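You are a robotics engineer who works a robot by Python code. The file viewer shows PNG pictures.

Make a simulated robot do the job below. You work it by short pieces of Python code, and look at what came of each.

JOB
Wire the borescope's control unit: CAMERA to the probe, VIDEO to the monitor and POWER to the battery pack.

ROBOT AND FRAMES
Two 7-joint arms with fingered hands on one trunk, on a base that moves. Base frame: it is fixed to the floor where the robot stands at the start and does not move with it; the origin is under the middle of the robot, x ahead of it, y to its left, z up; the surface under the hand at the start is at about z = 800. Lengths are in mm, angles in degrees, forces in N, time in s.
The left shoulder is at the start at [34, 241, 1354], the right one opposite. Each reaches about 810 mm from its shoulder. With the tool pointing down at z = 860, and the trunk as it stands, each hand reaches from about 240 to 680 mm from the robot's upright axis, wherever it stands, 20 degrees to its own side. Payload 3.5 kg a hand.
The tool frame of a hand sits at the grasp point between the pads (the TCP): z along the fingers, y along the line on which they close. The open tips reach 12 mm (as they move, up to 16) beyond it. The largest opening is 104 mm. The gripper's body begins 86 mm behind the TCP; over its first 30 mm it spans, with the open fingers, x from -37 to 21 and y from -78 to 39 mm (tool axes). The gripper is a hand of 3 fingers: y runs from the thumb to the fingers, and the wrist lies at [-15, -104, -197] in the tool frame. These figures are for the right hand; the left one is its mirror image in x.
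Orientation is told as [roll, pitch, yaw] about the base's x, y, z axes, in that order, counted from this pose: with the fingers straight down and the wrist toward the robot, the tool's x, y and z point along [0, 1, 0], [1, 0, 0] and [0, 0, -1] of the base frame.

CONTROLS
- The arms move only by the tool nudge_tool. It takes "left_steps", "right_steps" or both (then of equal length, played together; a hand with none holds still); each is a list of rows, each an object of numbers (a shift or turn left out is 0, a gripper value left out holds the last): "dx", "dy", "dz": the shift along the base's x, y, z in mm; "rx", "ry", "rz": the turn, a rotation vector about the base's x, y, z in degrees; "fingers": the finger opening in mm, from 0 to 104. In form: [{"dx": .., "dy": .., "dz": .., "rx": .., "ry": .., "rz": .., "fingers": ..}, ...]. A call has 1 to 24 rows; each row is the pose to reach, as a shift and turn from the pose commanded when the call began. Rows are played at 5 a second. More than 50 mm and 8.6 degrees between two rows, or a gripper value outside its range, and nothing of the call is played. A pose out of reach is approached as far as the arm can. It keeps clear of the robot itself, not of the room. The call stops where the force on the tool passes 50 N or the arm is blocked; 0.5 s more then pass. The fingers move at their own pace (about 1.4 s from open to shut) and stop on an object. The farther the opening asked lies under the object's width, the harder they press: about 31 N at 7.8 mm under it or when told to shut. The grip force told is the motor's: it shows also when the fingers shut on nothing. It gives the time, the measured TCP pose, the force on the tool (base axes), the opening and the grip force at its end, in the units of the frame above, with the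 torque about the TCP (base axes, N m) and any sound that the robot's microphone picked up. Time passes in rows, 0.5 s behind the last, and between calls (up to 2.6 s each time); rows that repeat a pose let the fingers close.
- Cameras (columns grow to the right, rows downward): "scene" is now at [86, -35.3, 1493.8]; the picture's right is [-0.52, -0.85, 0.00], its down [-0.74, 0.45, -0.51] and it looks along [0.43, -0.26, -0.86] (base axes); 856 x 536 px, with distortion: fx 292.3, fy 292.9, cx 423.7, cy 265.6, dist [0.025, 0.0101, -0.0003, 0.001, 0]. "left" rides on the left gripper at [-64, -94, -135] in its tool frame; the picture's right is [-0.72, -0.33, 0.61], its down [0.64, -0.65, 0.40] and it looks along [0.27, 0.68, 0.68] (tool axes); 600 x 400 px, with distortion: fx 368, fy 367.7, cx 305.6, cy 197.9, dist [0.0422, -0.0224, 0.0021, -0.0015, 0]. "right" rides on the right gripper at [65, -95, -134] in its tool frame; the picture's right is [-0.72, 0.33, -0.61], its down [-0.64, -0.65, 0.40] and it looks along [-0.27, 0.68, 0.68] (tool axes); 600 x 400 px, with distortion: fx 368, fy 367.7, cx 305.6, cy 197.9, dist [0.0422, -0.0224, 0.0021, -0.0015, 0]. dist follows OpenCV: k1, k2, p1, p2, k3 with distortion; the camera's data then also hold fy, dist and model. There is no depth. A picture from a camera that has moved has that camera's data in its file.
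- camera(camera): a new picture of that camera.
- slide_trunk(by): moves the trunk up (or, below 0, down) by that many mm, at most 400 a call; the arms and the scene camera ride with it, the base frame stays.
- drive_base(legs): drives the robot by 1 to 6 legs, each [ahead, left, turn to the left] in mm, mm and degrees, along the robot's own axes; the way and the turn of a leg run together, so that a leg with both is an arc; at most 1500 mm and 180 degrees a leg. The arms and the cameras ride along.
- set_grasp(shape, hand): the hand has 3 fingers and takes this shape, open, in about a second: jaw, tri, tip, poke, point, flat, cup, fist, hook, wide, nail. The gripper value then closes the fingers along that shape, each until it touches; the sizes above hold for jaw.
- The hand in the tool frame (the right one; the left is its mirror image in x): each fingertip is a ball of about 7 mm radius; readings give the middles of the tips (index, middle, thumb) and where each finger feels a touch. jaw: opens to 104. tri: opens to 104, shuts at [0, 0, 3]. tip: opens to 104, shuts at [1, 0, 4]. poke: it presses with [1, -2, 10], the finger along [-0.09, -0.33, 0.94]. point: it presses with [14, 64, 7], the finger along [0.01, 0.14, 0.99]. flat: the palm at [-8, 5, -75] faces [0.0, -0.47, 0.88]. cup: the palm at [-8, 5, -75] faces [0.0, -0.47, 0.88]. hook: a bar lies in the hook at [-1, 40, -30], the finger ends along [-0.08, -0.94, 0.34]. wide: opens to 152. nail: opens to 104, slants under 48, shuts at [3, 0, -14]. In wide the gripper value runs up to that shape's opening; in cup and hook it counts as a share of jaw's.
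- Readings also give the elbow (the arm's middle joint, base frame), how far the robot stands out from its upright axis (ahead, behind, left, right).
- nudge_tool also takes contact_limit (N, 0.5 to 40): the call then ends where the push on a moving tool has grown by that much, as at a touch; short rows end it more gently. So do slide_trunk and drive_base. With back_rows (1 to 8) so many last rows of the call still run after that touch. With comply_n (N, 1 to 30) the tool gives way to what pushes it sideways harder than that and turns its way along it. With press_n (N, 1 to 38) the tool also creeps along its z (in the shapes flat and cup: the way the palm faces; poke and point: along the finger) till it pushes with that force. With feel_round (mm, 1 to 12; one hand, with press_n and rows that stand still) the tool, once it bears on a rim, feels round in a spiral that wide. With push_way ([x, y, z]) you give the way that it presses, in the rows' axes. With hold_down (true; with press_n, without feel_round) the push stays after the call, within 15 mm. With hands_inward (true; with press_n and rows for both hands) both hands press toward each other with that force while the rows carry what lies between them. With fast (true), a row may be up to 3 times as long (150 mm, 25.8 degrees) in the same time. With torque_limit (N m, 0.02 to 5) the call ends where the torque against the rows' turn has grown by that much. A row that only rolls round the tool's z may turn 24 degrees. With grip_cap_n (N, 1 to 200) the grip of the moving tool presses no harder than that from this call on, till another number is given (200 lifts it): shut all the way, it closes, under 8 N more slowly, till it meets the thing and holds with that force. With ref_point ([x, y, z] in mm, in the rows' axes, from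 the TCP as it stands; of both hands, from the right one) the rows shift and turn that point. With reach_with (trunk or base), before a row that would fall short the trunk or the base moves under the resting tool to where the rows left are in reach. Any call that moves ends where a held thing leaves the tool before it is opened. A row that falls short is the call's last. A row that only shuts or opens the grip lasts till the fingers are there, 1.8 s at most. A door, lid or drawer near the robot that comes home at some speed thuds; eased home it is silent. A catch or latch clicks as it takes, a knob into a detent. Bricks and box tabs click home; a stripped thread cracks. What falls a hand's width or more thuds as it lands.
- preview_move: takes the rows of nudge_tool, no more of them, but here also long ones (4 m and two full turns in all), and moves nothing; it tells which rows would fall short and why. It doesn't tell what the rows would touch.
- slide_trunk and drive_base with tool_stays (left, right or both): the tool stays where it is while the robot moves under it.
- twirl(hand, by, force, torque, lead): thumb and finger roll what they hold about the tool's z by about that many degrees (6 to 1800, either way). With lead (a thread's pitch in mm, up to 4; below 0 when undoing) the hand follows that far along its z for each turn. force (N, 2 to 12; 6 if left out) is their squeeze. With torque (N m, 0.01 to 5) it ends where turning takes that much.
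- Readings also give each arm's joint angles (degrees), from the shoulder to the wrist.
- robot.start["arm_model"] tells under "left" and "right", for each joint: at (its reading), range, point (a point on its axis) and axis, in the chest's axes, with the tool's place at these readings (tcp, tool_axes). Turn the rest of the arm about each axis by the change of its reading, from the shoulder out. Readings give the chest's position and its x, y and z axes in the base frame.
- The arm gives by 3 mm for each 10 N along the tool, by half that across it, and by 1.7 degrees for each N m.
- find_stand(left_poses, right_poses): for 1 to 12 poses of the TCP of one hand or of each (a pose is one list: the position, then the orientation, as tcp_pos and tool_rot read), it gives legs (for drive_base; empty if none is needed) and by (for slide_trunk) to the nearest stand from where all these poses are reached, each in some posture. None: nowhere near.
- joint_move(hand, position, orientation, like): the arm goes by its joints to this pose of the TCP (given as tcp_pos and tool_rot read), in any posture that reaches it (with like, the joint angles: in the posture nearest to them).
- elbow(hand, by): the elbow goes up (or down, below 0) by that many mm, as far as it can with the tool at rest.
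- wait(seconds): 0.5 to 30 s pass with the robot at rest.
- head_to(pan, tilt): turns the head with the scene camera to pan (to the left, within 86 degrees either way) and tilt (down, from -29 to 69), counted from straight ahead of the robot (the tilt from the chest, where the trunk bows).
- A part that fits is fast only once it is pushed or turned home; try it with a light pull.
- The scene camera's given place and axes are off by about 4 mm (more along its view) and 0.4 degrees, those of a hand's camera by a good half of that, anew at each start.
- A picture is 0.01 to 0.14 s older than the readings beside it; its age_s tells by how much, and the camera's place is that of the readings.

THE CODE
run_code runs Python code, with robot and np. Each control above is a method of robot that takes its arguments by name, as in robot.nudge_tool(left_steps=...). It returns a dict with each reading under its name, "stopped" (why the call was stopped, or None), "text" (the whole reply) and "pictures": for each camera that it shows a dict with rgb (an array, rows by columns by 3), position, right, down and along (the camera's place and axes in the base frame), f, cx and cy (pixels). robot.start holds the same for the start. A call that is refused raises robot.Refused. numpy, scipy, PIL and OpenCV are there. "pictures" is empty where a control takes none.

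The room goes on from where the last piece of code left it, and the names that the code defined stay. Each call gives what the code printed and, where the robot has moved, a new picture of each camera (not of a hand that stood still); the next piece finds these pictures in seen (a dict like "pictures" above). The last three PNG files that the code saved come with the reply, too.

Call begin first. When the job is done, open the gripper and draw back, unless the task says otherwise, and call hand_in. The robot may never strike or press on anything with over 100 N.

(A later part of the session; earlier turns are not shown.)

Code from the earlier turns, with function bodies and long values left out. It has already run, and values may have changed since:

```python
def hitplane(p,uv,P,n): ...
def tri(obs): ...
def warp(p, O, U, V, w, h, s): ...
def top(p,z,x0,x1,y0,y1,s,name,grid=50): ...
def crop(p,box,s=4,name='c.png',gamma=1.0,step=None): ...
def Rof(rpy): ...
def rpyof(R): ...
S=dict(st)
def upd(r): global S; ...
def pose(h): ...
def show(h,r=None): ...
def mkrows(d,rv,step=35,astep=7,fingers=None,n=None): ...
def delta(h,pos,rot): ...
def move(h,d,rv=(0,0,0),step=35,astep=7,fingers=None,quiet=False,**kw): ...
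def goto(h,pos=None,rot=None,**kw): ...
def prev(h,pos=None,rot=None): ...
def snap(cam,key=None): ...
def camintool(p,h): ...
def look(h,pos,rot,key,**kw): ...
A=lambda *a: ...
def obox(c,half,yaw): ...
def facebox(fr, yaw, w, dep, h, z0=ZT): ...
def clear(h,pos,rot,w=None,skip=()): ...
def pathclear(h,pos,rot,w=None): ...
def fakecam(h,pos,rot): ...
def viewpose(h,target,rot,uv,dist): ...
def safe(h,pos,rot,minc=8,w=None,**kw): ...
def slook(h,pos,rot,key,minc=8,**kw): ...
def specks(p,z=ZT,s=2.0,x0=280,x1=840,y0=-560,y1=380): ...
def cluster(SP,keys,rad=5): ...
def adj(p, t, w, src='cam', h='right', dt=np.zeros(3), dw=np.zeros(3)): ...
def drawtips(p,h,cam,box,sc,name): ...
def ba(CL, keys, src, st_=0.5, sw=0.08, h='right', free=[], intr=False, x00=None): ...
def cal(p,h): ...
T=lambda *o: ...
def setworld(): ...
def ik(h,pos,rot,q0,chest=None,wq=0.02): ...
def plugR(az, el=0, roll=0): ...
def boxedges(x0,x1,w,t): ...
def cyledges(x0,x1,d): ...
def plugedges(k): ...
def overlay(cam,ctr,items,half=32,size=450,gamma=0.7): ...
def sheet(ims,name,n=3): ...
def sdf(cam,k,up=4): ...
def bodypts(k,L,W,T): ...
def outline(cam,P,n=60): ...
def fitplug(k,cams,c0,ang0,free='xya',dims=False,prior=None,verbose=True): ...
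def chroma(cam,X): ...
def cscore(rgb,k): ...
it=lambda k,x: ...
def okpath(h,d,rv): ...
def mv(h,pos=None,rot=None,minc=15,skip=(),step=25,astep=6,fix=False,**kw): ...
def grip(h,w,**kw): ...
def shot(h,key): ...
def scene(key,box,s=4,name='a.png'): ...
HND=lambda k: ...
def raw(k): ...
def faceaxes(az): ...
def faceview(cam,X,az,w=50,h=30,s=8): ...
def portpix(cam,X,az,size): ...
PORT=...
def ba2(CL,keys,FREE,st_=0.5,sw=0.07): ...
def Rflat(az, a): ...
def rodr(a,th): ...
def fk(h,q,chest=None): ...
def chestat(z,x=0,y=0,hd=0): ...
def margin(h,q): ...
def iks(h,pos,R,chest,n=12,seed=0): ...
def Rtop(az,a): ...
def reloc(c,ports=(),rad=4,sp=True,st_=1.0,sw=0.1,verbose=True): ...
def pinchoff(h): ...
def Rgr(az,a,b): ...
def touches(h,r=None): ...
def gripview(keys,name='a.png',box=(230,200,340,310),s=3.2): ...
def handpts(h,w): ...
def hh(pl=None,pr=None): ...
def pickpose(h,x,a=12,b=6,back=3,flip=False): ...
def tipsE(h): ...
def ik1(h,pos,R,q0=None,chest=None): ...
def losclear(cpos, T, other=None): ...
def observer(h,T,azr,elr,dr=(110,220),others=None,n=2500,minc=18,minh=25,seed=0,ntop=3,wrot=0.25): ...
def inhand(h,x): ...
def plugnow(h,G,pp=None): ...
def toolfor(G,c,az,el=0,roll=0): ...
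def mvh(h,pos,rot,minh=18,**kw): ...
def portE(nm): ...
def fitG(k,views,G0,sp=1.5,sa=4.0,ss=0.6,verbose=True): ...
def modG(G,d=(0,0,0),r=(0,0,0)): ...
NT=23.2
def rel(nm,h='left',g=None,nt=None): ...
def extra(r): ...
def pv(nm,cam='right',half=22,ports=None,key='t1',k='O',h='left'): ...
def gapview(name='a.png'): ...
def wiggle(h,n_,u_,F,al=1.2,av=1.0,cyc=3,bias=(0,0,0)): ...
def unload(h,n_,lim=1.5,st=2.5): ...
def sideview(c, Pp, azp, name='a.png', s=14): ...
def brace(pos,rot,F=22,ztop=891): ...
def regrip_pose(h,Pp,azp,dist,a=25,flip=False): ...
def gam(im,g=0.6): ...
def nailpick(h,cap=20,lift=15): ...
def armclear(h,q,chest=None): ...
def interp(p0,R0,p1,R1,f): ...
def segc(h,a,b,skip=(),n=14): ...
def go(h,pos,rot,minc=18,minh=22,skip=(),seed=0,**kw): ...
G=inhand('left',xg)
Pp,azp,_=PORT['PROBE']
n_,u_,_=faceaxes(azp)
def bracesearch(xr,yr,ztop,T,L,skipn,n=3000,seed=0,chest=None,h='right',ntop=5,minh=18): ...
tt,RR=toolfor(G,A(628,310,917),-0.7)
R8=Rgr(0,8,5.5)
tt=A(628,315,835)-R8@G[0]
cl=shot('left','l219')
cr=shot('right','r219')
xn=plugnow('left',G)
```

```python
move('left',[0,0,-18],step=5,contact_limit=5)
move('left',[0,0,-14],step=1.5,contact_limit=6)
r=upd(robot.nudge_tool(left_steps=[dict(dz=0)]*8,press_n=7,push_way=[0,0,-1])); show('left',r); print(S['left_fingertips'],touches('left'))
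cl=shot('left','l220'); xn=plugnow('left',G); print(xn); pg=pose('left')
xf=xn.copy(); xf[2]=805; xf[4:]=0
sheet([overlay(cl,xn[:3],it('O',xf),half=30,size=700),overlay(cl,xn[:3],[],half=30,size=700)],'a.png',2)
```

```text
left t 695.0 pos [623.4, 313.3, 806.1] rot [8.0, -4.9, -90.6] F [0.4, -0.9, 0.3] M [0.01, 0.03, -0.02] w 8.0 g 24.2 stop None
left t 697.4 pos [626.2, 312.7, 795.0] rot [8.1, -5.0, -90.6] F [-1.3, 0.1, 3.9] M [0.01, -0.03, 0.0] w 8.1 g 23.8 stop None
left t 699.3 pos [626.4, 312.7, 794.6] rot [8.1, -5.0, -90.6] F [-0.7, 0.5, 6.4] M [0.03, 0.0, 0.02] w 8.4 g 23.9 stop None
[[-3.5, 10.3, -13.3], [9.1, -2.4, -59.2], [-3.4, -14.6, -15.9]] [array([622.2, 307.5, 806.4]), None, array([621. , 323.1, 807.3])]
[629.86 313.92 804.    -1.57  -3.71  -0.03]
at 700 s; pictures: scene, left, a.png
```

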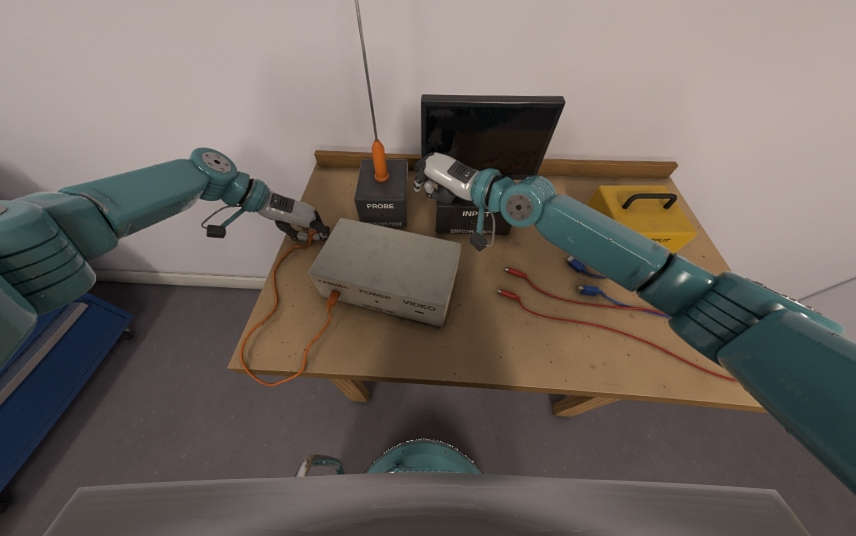

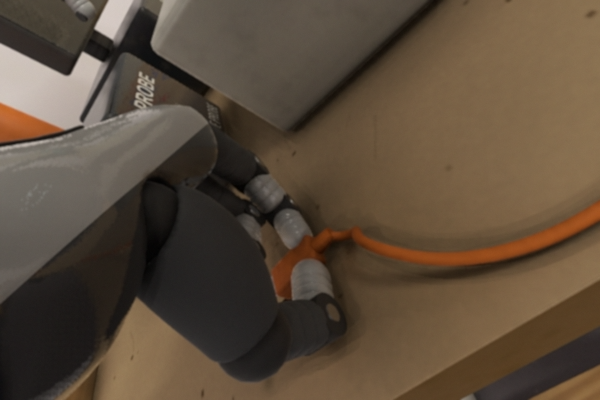

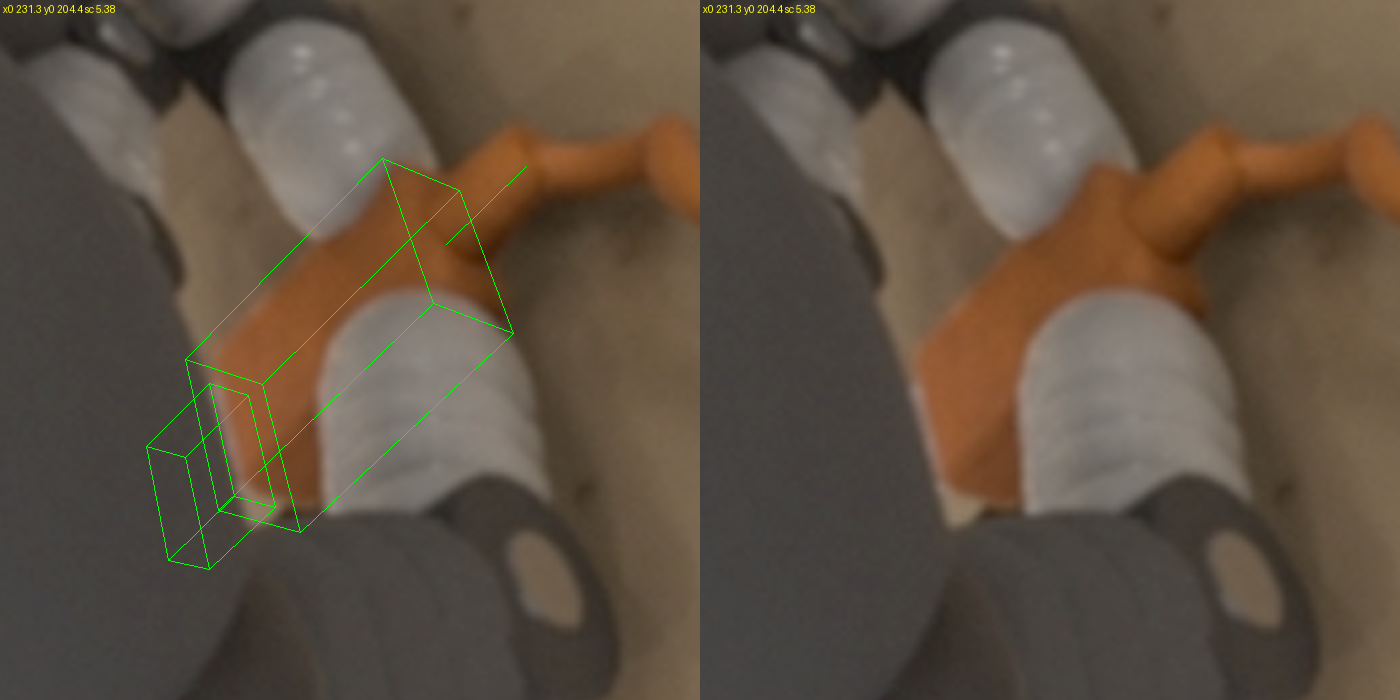

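```python
grip('left',0,grip_cap_n=32)
pg=pose('left'); xf=plugnow('left',G); xf[2]=805.3; xf[4:]=[-1,0]; xf[0]-=0.7; G0=G; G=inhand('left',xf); print(G[0])
move('left',[0,0,40],step=8)
for z in (860,870,880):
  for a_ in (-5,-12,-20):
    o=[]
    for y,x_ in((260,640),(230,636),(210,629),(195,628),(180,628),(165,628),(152,628)):
        tt,RR=toolfor(G,A(x_,y,z),a_); c=clear('left',tt,RR); o.append((round(c['cu']),round(c['probe'])))
    print(z,a_,o)
```

```text
left t 700.3 pos [626.5, 312.6, 794.5] rot [8.1, -5.0, -90.6] F [-1.6, 0.7, 5.4] M [0.03, -0.05, -0.01] w 8.5 g 31.0 stop None
   tips [[-3.5, 10.3, -13.3], [9.1, -2.4, -59.2], [-3.5, -14.2, -16.9]] [[-1.4, 6.3, -11.2], None, [-4.3, -9.9, -14.4]]
[  4.15  -0.31 -10.39]
left t 701.7 pos [626.0, 314.6, 832.4] rot [7.9, -5.3, -90.3] F [-0.7, -0.2, -0.4] M [0.02, -0.01, 0.01] w 8.3 g 30.6 stop None
860 -5 [(11, 27), (10, 11), (8, 15), (7, 16), (3, 16), (6, 16), (9, 16)]
860 -12 [(10, 28), (6, 13), (5, 16), (8, 17), (8, 17), (11, 15), (14, 15)]
860 -20 [(10, 31), (3, 15), (1, 17), (4, 18), (8, 14), (11, 9), (14, 9)]
870 -5 [(15, 32), (12, 14), (11, 16), (7, 17), (6, 17), (9, 17), (12, 17)]
870 -12 [(14, 33), (9, 15), (8, 17), (11, 18), (10, 18), (14, 15), (17, 15)]
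870 -20 [(14, 35), (6, 17), (5, 19), (7, 20), (11, 14), (15, 10), (18, 10)]
880 -5 [(19, 35), (15, 19), (12, 20), (9, 21), (9, 21), (13, 20), (16, 20)]
880 -12 [(18, 38), (12, 20), (11, 22), (13, 22), (13, 18), (17, 16), (20, 16)]
880 -20 [(18, 40), (10, 21), (8, 23), (11, 20), (14, 14), (18, 11), (21, 11)]
at 702 s; pictures: scene, left
```

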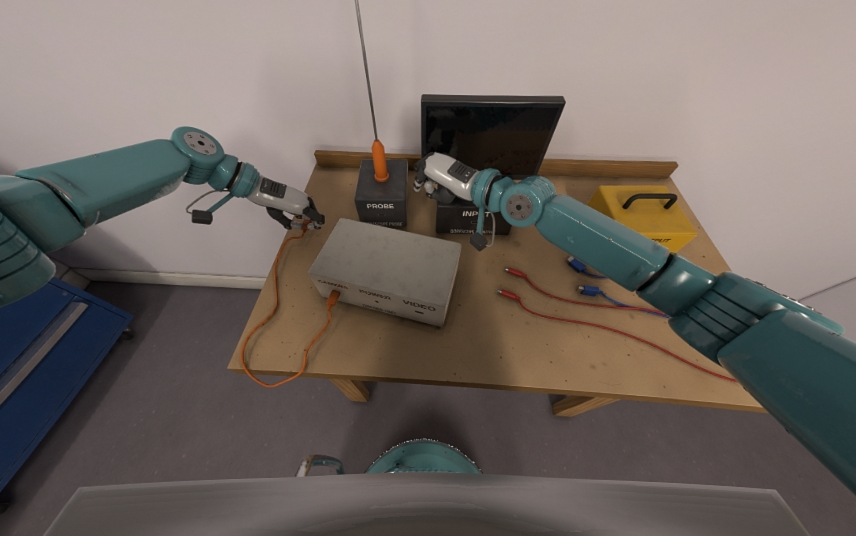

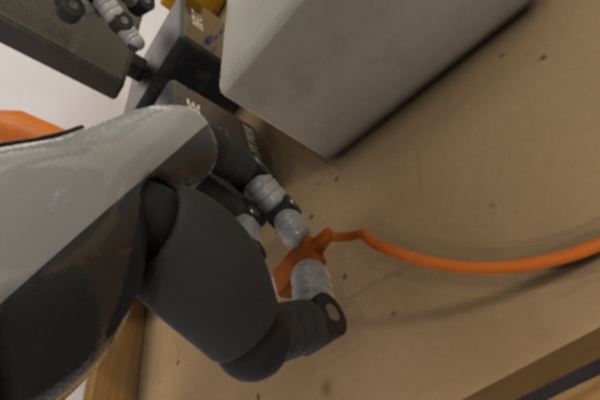

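```python
print(S['left_fingertips'],S.get('left_touch'))
tt,RR=toolfor(G,A(640,275,868),-12); mvh('left',tt,RR,step=10,minc=10)
tt,RR=toolfor(G,A(634,235,868),-12); mvh('left',tt,RR,step=6,skip=('cu','probe'),contact_limit=3)
upd(robot.wait(seconds=0.5))
cl=shot('left','l221'); cr=shot('right','r221'); xn=plugnow('left',G); print(xn)
sheet([overlay(cr,xn[:3],it('O',xn),half=50,size=700,gamma=0.55),overlay(cl,xn[:3],it('O',xn),half=35,size=700)],'a.png',2)
```

```text
[[-3.5, 10.3, -13.3], [9.1, -2.4, -59.2], [-2.6, -14.1, -14.8]] [[-1.9, 6.4, -11.5], None, [-3.2, -8.5, -15.7]]
left t 703.2 pos [637.2, 273.7, 856.3] rot [8.9, -5.2, -100.9] F [0.0, 0.9, -1.1] M [-0.01, 0.01, -0.01] w 8.5 g 30.9 stop None
   q [84.1, 31.1, -89.7, 43.9, 131.1, -71.0, -103.0] {'table': 36.8, 'cu': 23.3}
left t 705.2 pos [630.9, 233.2, 857.0] rot [9.3, -5.1, -101.3] F [-0.3, -0.3, -0.5] M [0.0, 0.04, 0.02] w 8.5 g 30.7 stop None
   q [84.9, 30.2, -92.2, 50.7, 131.0, -65.2, -98.2] {}
[633.72 234.18 867.96 -12.17   0.09   0.42]
at 707 s; pictures: scene, left, a.png
```

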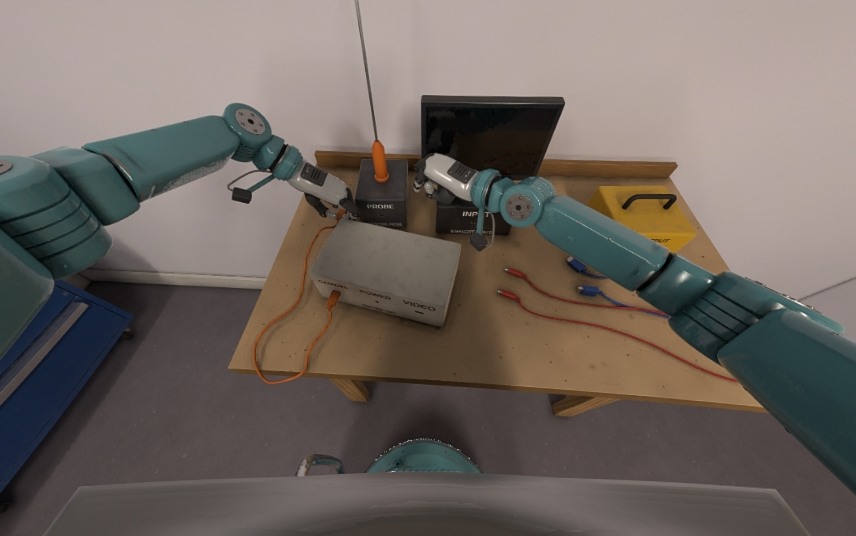

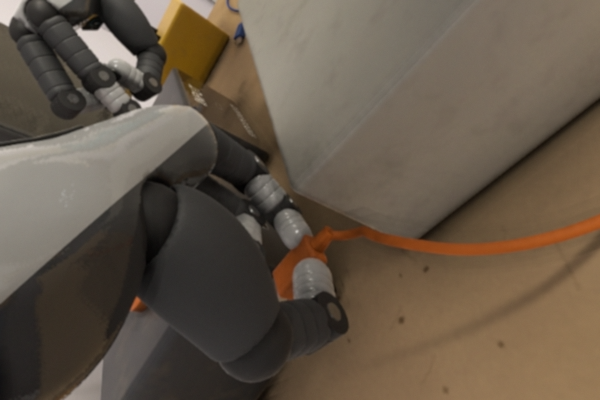

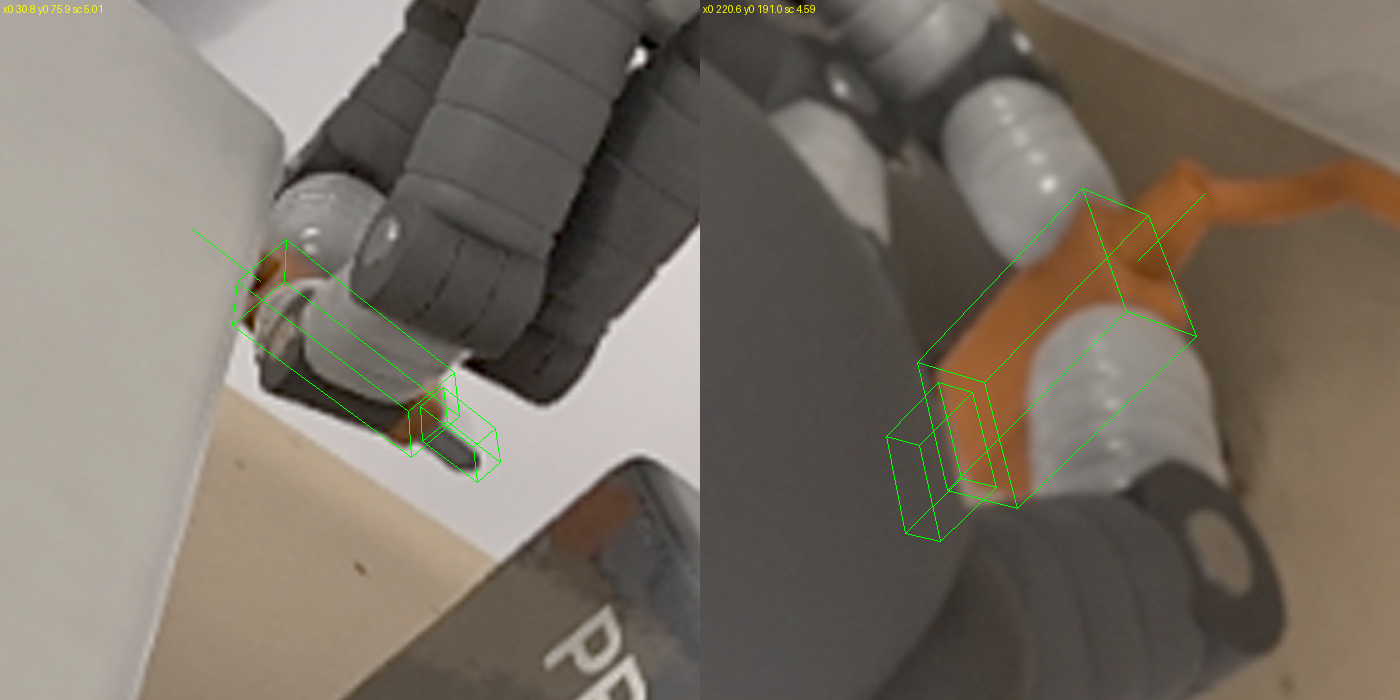

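```python
tt,RR=toolfor(G,A(640,275,868),-12); mvh('left',tt,RR,step=8,skip=('cu','probe'),contact_limit=4)
R8=Rgr(-10,8,6)
tt=A(635,305,822)-R8@G[0]; mvh('left',tt,R8,step=10,skip=('table',))
move('left',[0,0,-22],step=1.5,contact_limit=3)
grip('left',0,grip_cap_n=4); print(touches('left'))
grip('left',27)
move('left',[0,0,24],step=6)
cl=shot('left','l222'); cl=reloc(cl); xn=plugnow('left',G); xn[2]=805; xn[4:]=0; print(xn)
x=fitplug('O',[cl],xn[:3],xn[3:6])
sheet([overlay(cl,xn[:3],it('O',xn),half=35,size=700),overlay(cl,xn[:3],it('O',x),half=35,size=700)],'a.png',2)
```

```text
left t 708.7 pos [637.7, 274.8, 854.7] rot [9.3, -5.3, -101.4] F [0.6, 1.8, -0.3] M [-0.05, -0.02, 0.03] w 8.5 g 31.0 stop None
   q [83.9, 30.8, -89.7, 43.3, 131.3, -71.0, -104.1] {}
left t 710.3 pos [630.7, 303.8, 813.4] rot [8.0, -5.7, -100.8] F [0.8, -0.6, 1.0] M [-0.03, 0.01, 0.0] w 8.5 g 31.5 stop None
   q [79.0, 26.5, -87.3, 28.7, 131.8, -76.2, -113.3] {'cu': 23.1}
left t 714.0 pos [632.4, 303.3, 793.7] rot [7.8, -5.4, -100.8] F [-0.6, -1.5, 0.1] M [-0.03, -0.04, 0.01] w 8.5 g 31.1 stop stopped in row 15 (left hand): the force on the tool changed by as much as was asked; the commanded pose now lies on the row's line, as far along as the tool got
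left t 714.8 pos [632.4, 303.4, 794.0] rot [7.8, -5.4, -100.8] F [0.8, -1.1, 1.9] M [0.03, 0.02, 0.01] w 9.0 g 5.5 stop None
   tips [[-3.8, 11.1, -13.3], [9.1, -2.4, -59.2], [-2.6, -14.0, -14.9]] [[-4.3, 6.7, -13.3], None, [-3.2, -10.3, -13.2]]
[array([625.4, 299.1, 807.2]), None, array([629.7, 315.6, 805.6])]
left t 716.7 pos [632.3, 303.1, 795.8] rot [7.8, -5.7, -100.8] F [0.0, 0.5, 3.4] M [0.11, 0.01, -0.06] w 31.4 g 0.1 stop None
   tips [[-1.9, 21.5, -14.1], [9.2, -4.1, -46.8], [-1.1, -24.6, -15.2]] [None, None, [-5.4, -27.2, -8.3]]
left t 717.8 pos [632.9, 303.5, 818.7] rot [7.8, -5.8, -100.8] F [-0.5, -0.1, -0.1] M [0.01, 0.02, -0.01] w 28.3 g 0.1 stop None
reloc n 1 shift [-0.39 -0.16  0.4 ] turn [-0.01  0.01 -0.01] rms px 0.03
[635.71 304.29 805.   -11.8    0.     0.  ]
O c [626.88 301.9  805.  ] az,el,roll [4.92 0.   0.  ] dims [28. 16.  9.] med|r| 1.41
at 718 s; pictures: scene, left, a.png
```

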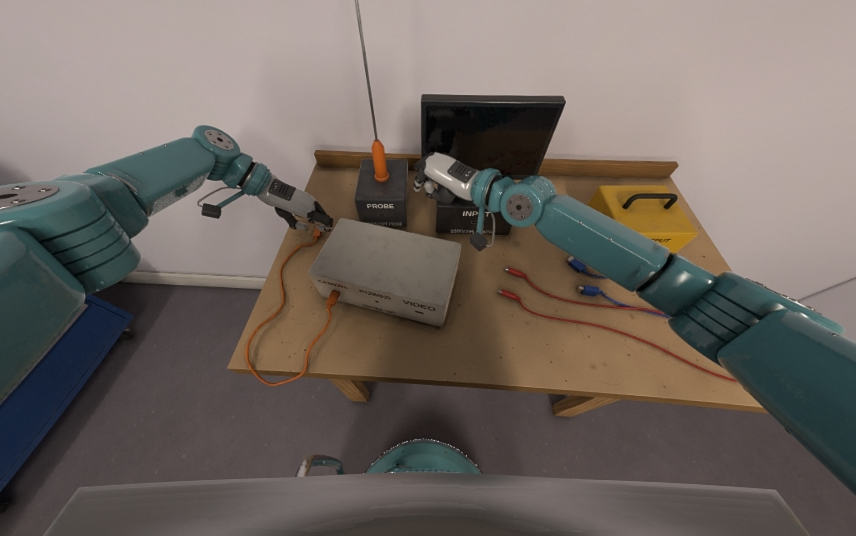

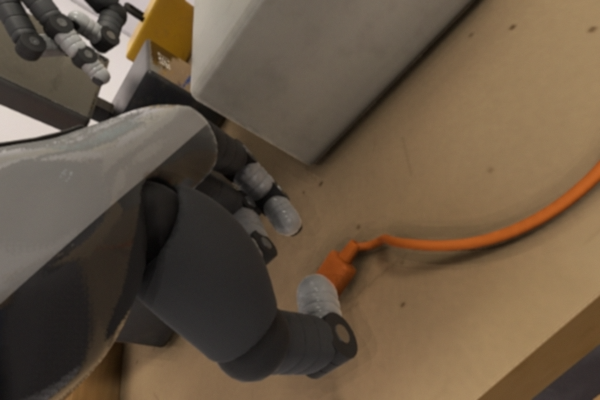

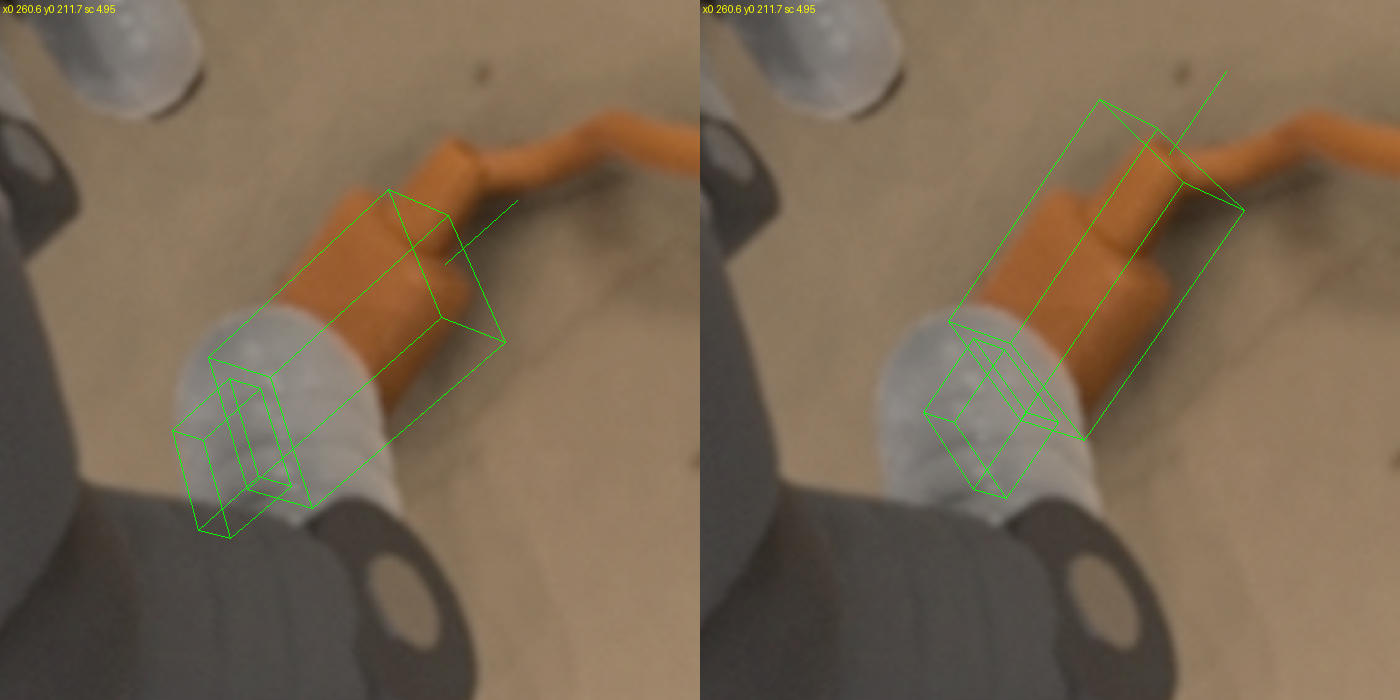

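```python
tt=A(645,300,865); mvh('left',tt,Rgr(4,8,6),step=12,minc=12)
cl=shot('left','l223'); cl=reloc(cl)
x=fitplug('O',[cl],A(637,303,805),[5,0,0]); x2=fitplug('O',[cl],x[:3],x[3:6],free='xyzaer')
sheet([overlay(cl,x[:3],it('O',x),half=35,size=700),overlay(cl,x[:3],[],half=35,size=700)],'a.png',2)
```

```text
left t 719.9 pos [643.2, 297.9, 862.3] rot [7.9, -6.1, -86.9] F [0.6, -0.1, 0.1] M [-0.04, 0.0, 0.01] w 28.3 g 0.1 stop None
   q [85.7, 38.8, -92.9, 53.6, 133.0, -60.2, -91.2] {'table': 21.8, 'cu': 38.3}
no landmarks
O c [634.69 303.33 805.  ] az,el,roll [3.56 0.   0.  ] dims [28. 16.  9.] med|r| 0.65
O c [639.   299.06 797.78] az,el,roll [ 1.2  -4.52 -2.88] dims [28. 16.  9.] med|r| 0.21
at 720 s; pictures: scene, left, a.png
```

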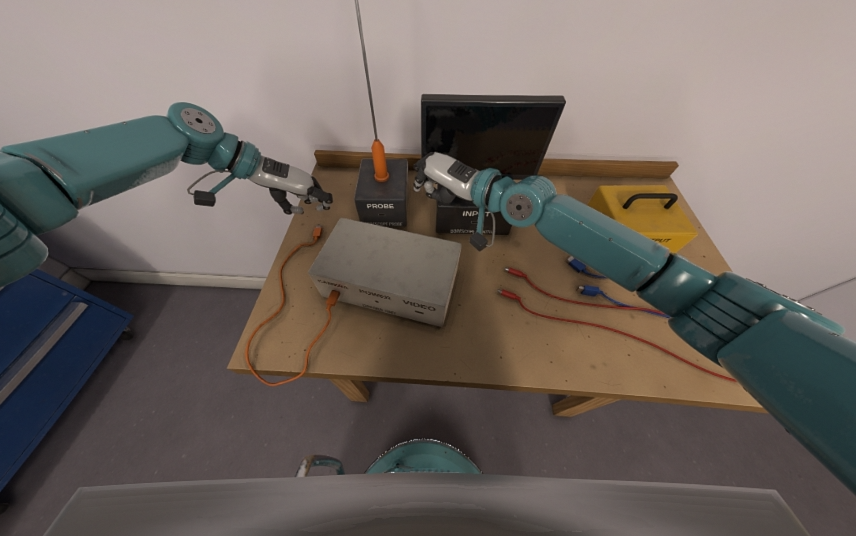

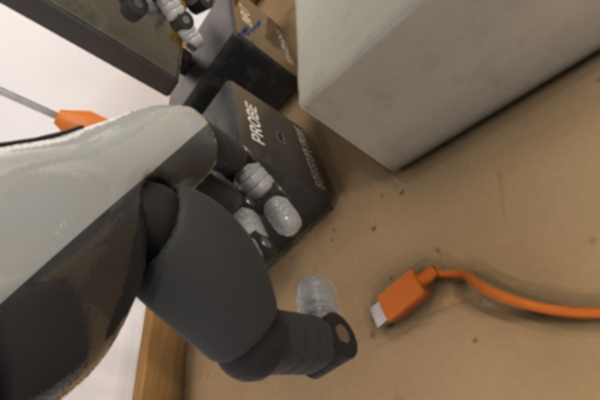

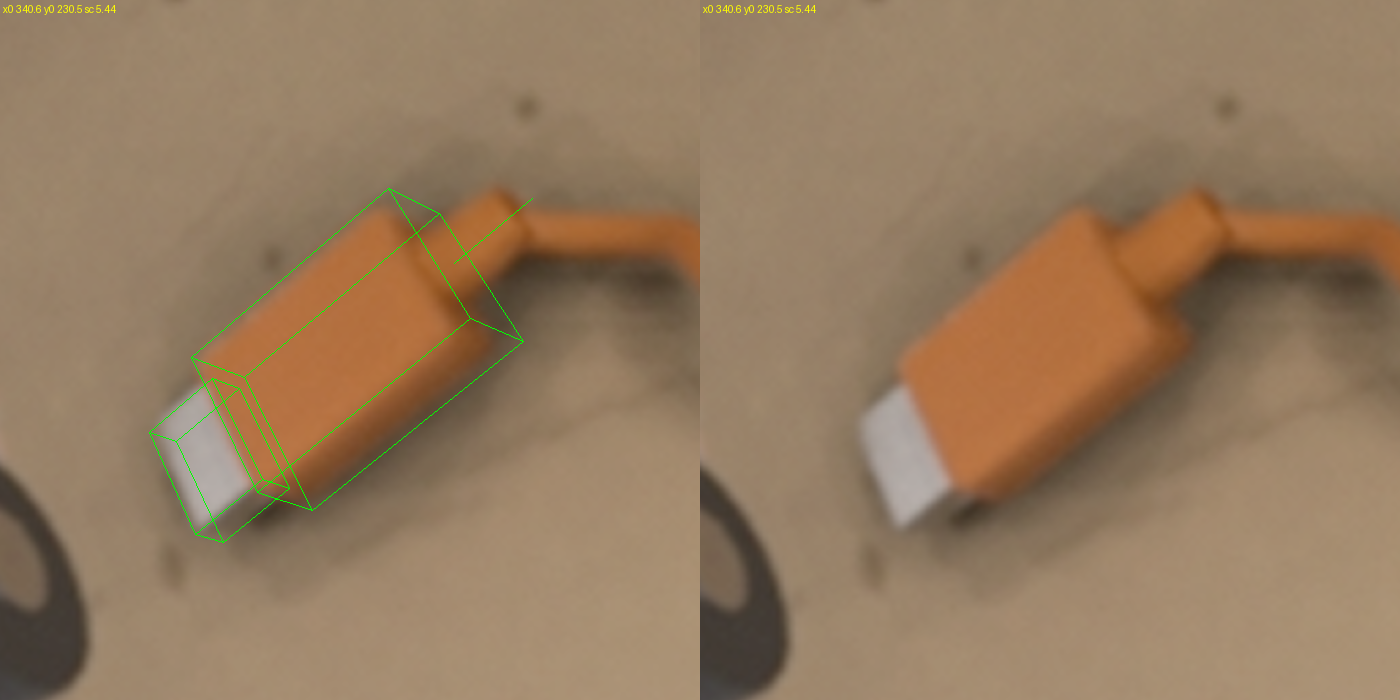

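```python
r=upd(robot.slide_trunk(by=-25,tool_stays='both')); print(r['stopped'],r['chest position']); show('left'); show('right')
xO1=x.copy(); t,R=pickpose('left',xO1,8,6,4); print(t,rpyof(R))
mvh('left',t+A(0,0,22),R,skip=('table',),fix=True,step=12)
cl=shot('left','l224'); a1=overlay(cl,xO1[:3],it('O',xO1),half=35,size=700)
pg=nailpick('left',cap=24,lift=25)
G=(pg[1].T@(xO1[:3]-pg[0]),pg[1].T@plugR(*xO1[3:6])); print(G[0])
cl=shot('left','l225'); xn=plugnow('left',G); print(xn)
sheet([a1,overlay(cl,xn[:3],it('O',xn),half=35,size=700)],'a.png',2)
```

```text
None [97.0, 62.1, 1156.6]
left t 721.6 pos [643.2, 299.5, 864.7] rot [7.9, -6.1, -86.9] F [0.1, -0.8, -0.2] M [-0.01, 0.0, 0.02] w 28.3 g 0.1 stop None
right t 721.6 pos [653.9, 69.3, 922.8] rot [-10.0, -42.3, 59.8] F [-0.6, -0.3, 0.2] M [0.0, -0.02, -0.01] w 0.0 g 0.2 stop None
[635.06 301.7  793.65] [  8.04  -5.94 -87.28]
left t 724.1 pos [634.7, 303.4, 815.7] rot [7.8, -6.2, -87.6] F [0.0, 0.6, 1.0] M [-0.03, 0.01, 0.03] w 28.3 g 0.1 stop None
   q [83.2, 41.4, -90.9, 57.6, 131.1, -58.2, -92.0] {'cu': 36.6}
left t 727.2 pos [632.8, 304.3, 795.3] rot [7.7, -6.1, -87.5] F [-0.1, 0.5, 1.4] M [0.07, 0.01, 0.03] w 27.7 g 0.0 stop stopped in row 11 (left hand): the force on the tool changed by as much as was asked; the commanded pose now lies on the row's line, as far along as the tool got
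[None, None, [-6.7, -23.8, -7.7]] [None, None, array([624.1, 328.3, 799.5])]
left t 729.3 pos [634.6, 303.4, 794.4] rot [7.7, -6.1, -87.6] F [0.8, 1.2, 2.7] M [0.04, 0.01, 0.0] w 12.1 g 5.1 stop None
   tips [[-3.1, 13.1, -13.8], [7.4, -3.6, -56.5], [-2.8, -15.4, -15.0]] [[-1.1, 7.5, -13.1], None, [-2.0, -10.6, -10.8]]
[array([632. , 297.2, 808. ]), None, array([630.7, 314.9, 803.6])]
left t 730.0 pos [634.7, 303.2, 794.7] rot [7.8, -6.2, -87.6] F [1.0, 0.1, 4.6] M [0.05, 0.07, -0.02] w 11.2 g 24.1 stop None
   tips [[-3.1, 11.5, -14.4], [8.0, -3.2, -56.9], [-2.8, -15.4, -15.0]] [[0.7, 7.3, -9.1], None, [-0.7, -10.4, -8.4]]
[array([634.4, 296.9, 804.5]), None, array([632.4, 314.3, 801.8])]
left t 731.4 pos [635.7, 303.3, 817.4] rot [7.7, -6.2, -87.5] F [0.2, 0.0, -0.4] M [0.0, 0.03, 0.01] w 9.5 g 24.0 stop None
[[-3.0, 11.6, -12.5], [7.9, -1.9, -59.5], [-3.3, -14.6, -14.4]] [[0.1, 6.6, -9.3], None, [-0.2, -9.3, -8.3]]
[  1.38   0.98 -10.16]
[635.71 303.43 827.7    3.55  -0.1    0.  ]
at 734 s; pictures: scene, left, a.png
```

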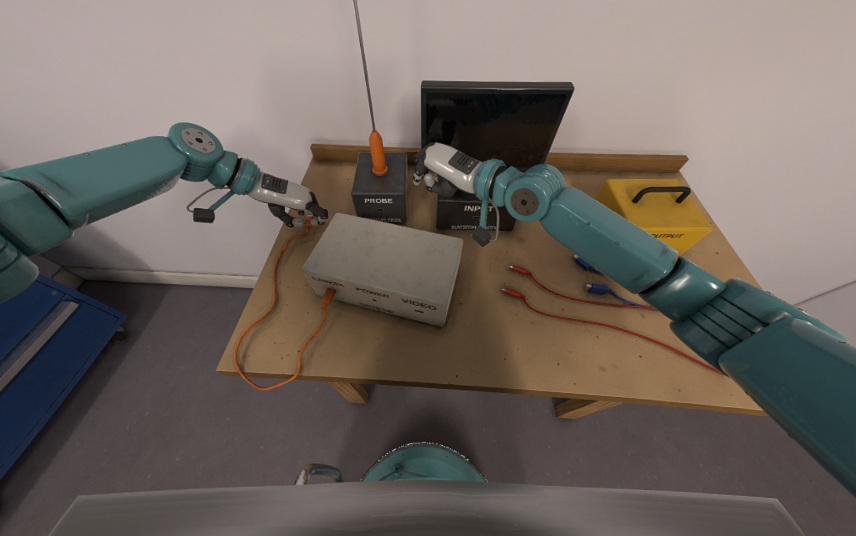

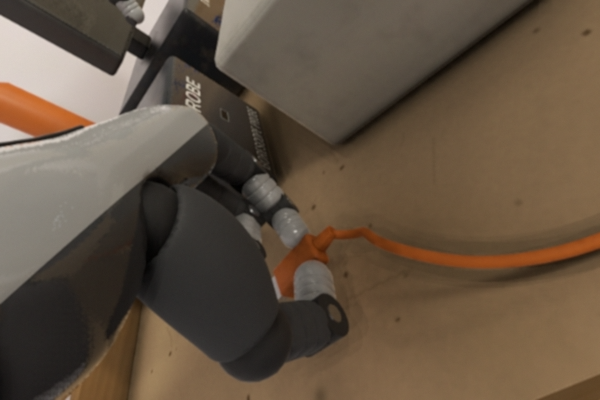

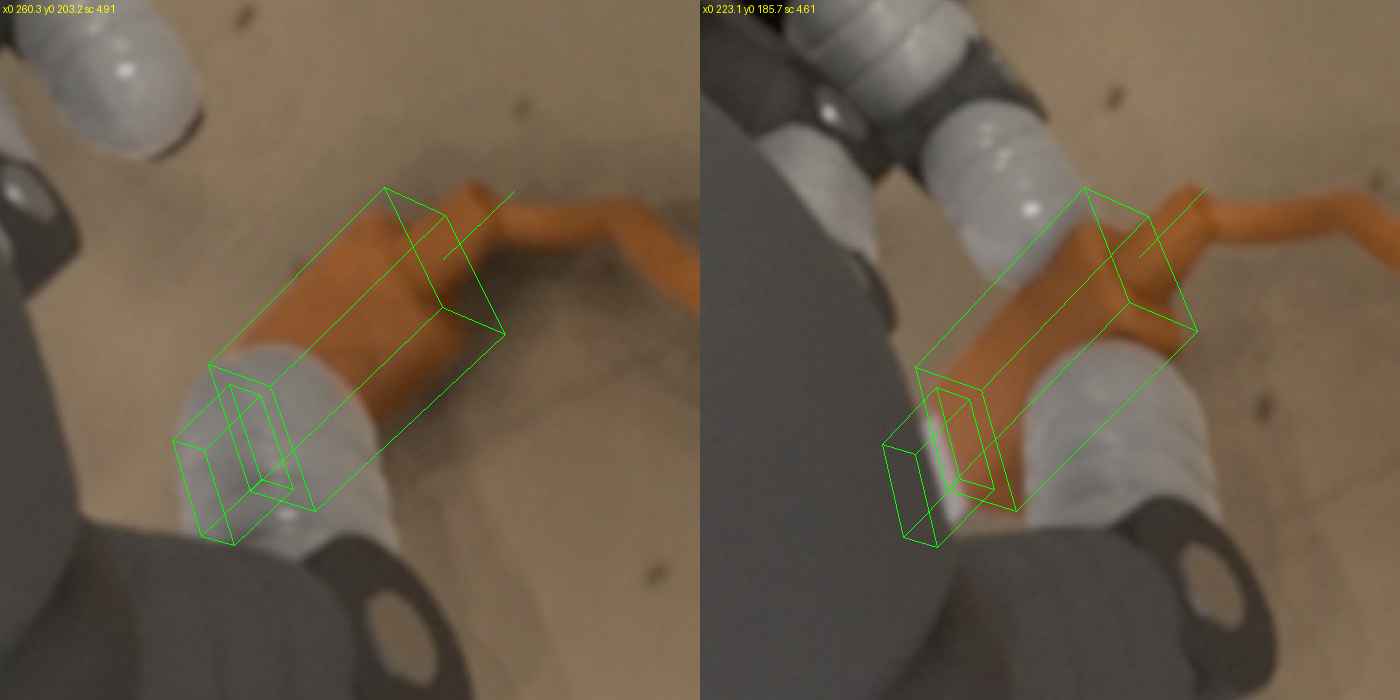

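```python
G=(A(2.8,-0.9,-9.3),G[1])
tt,RR=toolfor(G,A(640,285,868),-12); mvh('left',tt,RR,step=10,minc=10)
tt,RR=toolfor(G,A(636,238,872),-12); mvh('left',tt,RR,step=6,skip=('cu','probe'),contact_limit=3)
cl=shot('left','l226'); cr=shot('right','r226'); xn=plugnow('left',G); print(xn,S['left_touch'],portpix(cr,*PORT['PROBE']))
sheet([overlay(cr,xn[:3],it('O',xn),half=40,size=700,gamma=0.55),overlay(cl,xn[:3],it('O',xn),half=35,size=700)],'a.png',2)
```

```text
left t 735.2 pos [637.8, 284.5, 860.5] rot [8.0, -6.2, -102.5] F [0.2, 0.7, -0.5] M [-0.01, 0.04, 0.01] w 9.4 g 24.0 stop None
   q [87.1, 34.1, -86.8, 47.3, 129.6, -75.6, -101.1] {'table': 21.5, 'cu': 33.1}
left t 737.7 pos [633.3, 235.2, 861.6] rot [7.9, -6.1, -103.5] F [0.0, -0.5, -0.7] M [-0.03, -0.01, 0.01] w 9.4 g 24.3 stop None
   q [87.9, 31.6, -89.0, 52.5, 129.6, -70.7, -96.1] {}
[635.3  236.91 871.05 -12.33   0.1    0.1 ] [[-0.4, 7.1, -9.3], None, [1.2, -8.8, -9.5]] (array([125.39, 256.23]), array([653.58, 150.85, 845.88]), 53.363037109375)
at 739 s; pictures: scene, left, a.png
```

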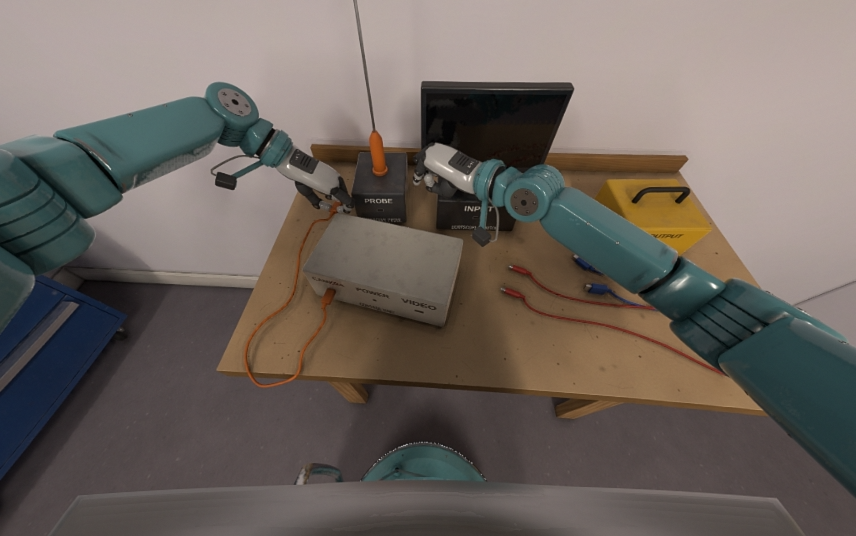

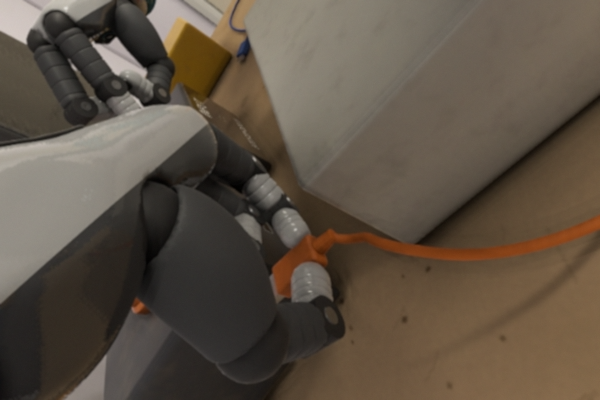

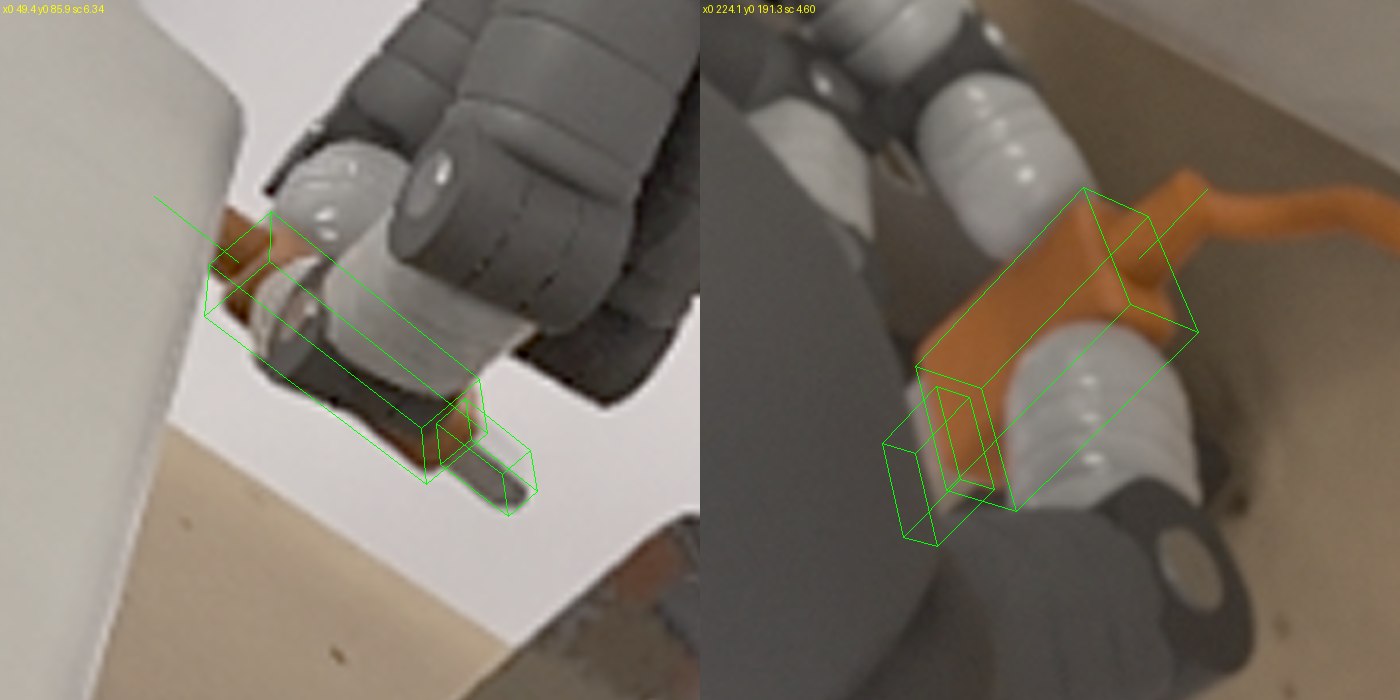

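```python
for c_ in [(628,218,866),(627.5,185,864)]:
    tt,RR=toolfor(G,A(*c_),-12); r=mvh('left',tt,RR,step=4,skip=('cu','probe'),contact_limit=3)
    if r['stopped']: break
cl=shot('left','l227'); cr=shot('right','r227'); xn=plugnow('left',G); print(xn,S['left_touch']); rel('PROBE')
sheet([overlay(cr,xn[:3],it('O',xn)+portE('PROBE'),half=45,size=700,gamma=0.55),overlay(cl,xn[:3],it('O',xn),half=35,size=700)],'a.png',2)
```

```text
left t 740.5 pos [627.0, 216.7, 856.4] rot [7.9, -6.0, -103.0] F [0.0, 0.9, -0.2] M [0.0, 0.02, -0.01] w 9.5 g 23.7 stop None
   q [87.3, 31.7, -89.1, 56.6, 128.3, -67.3, -92.8] {}
left t 741.8 pos [624.9, 211.5, 856.5] rot [7.9, -6.1, -103.0] F [-0.7, 1.9, -0.2] M [-0.05, 0.0, -0.03] w 9.1 g 24.2 stop stopped in row 4 (left hand): the force on the tool changed by as much as was asked; the commanded pose now lies on the row's line, as far along as the tool got
   q [87.0, 31.3, -88.7, 57.4, 127.6, -66.8, -91.8] {'rod': 37.8}
[626.89 213.23 866.05 -11.83   0.1    0.1 ] [[-0.6, 5.7, -9.3], None, [-1.2, -10.0, -10.7]]
   tip in/left/up [-4.69 55.82 20.59] daz,el,roll [-11.13   0.1    0.1 ] F in/left/up [-1.43  2.48 -0.3 ]
at 745 s; pictures: scene, left, a.png
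```

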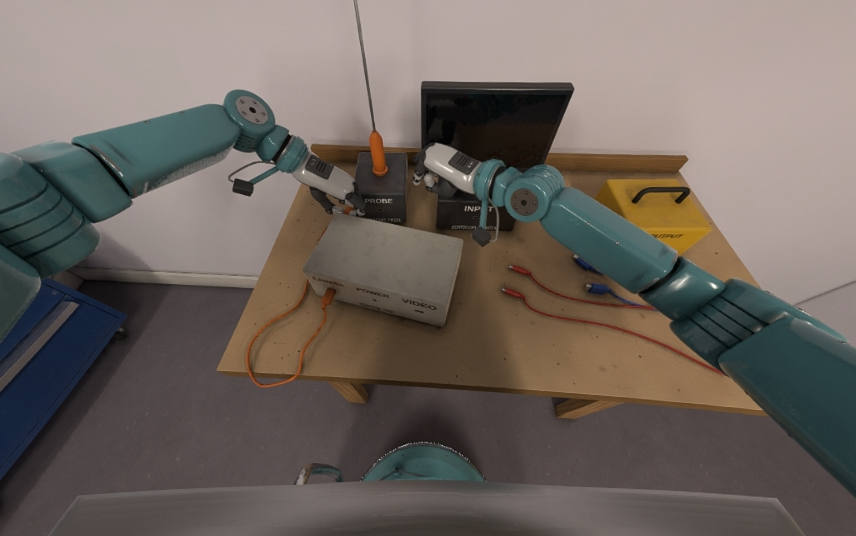

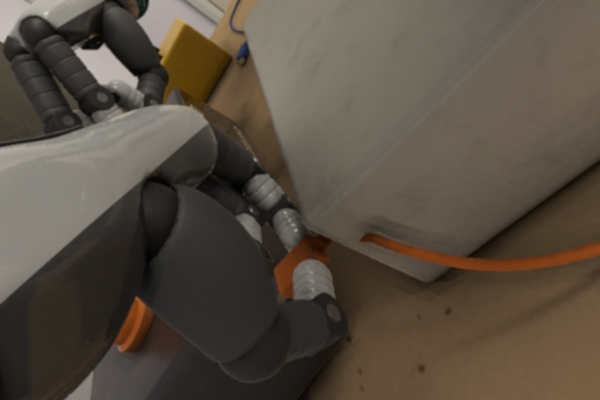

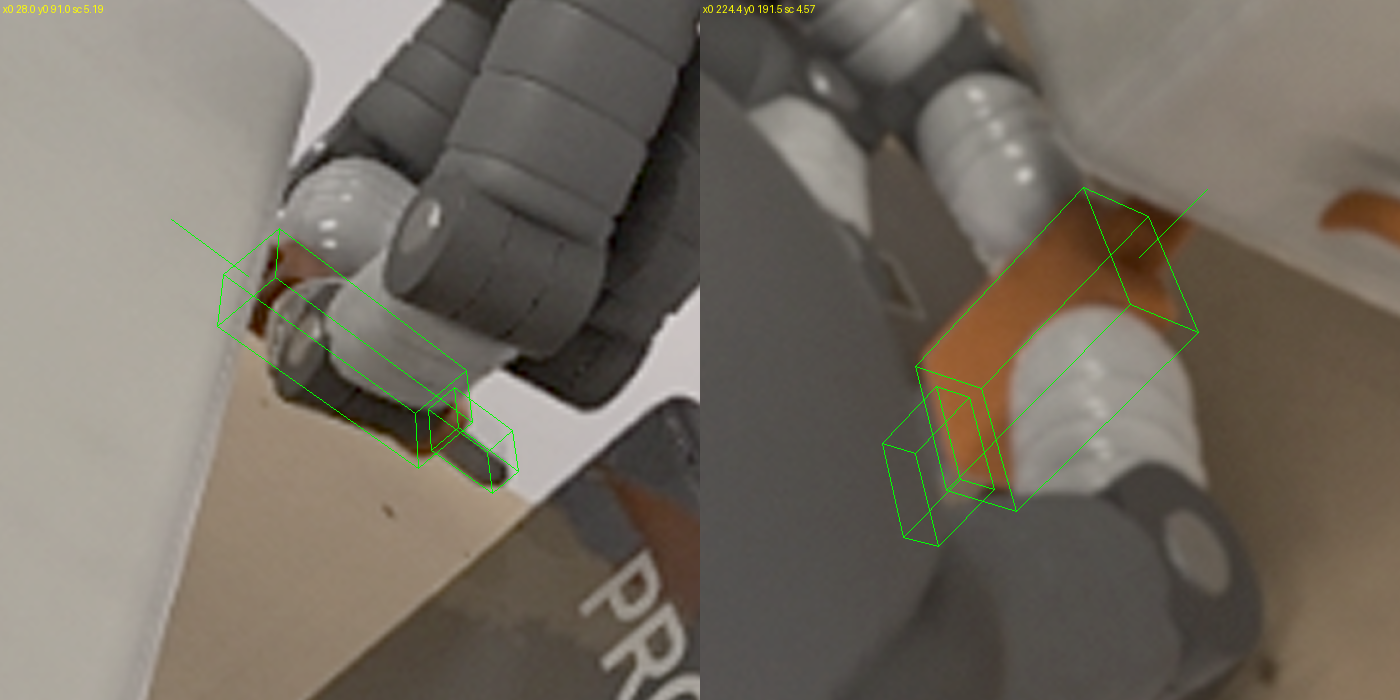

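```python
for c_ in [(629,203,866),(628.5,190,864)]:
    tt,RR=toolfor(G,A(*c_),-12); r=mvh('left',tt,RR,step=2,skip=('cu','probe'),contact_limit=5); upd(robot.wait(seconds=0.5)); rel('PROBE')
    if r['stopped']: break
cl=shot('left','l228'); cr=shot('right','r228'); xn=plugnow('left',G); print(xn,S['left_touch']); rel('PROBE')
sheet([overlay(cr,xn[:3],it('O',xn)+portE('PROBE'),half=45,size=700,gamma=0.55),overlay(cl,xn[:3],it('O',xn),half=35,size=700)],'a.png',2)
```

```text
left t 749.9 pos [624.9, 207.4, 856.1] rot [7.7, -6.1, -103.2] F [-2.5, 3.8, 0.7] M [-0.03, -0.03, -0.06] w 9.1 g 24.5 stop stopped in row 5 (left hand): the force on the tool changed by as much as was asked; the commanded pose now lies on the row's line, as far along as the tool got
   q [86.8, 31.0, -88.4, 57.4, 127.2, -66.7, -91.4] {}
   tip in/left/up [-4.53 51.23 21.04] daz,el,roll [-11.34   0.     0.1 ] F in/left/up [-1.23  2.59 -0.4 ]
[627.11 208.42 866.74 -12.04   0.     0.1 ] [[-0.8, 5.7, -11.1], None, [-1.2, -8.2, -13.7]]
   tip in/left/up [-4.42 50.93 21.24] daz,el,roll [-11.34   0.     0.1 ] F in/left/up [-1.03  2.69 -1.6 ]
at 753 s; pictures: scene, left, a.png
```

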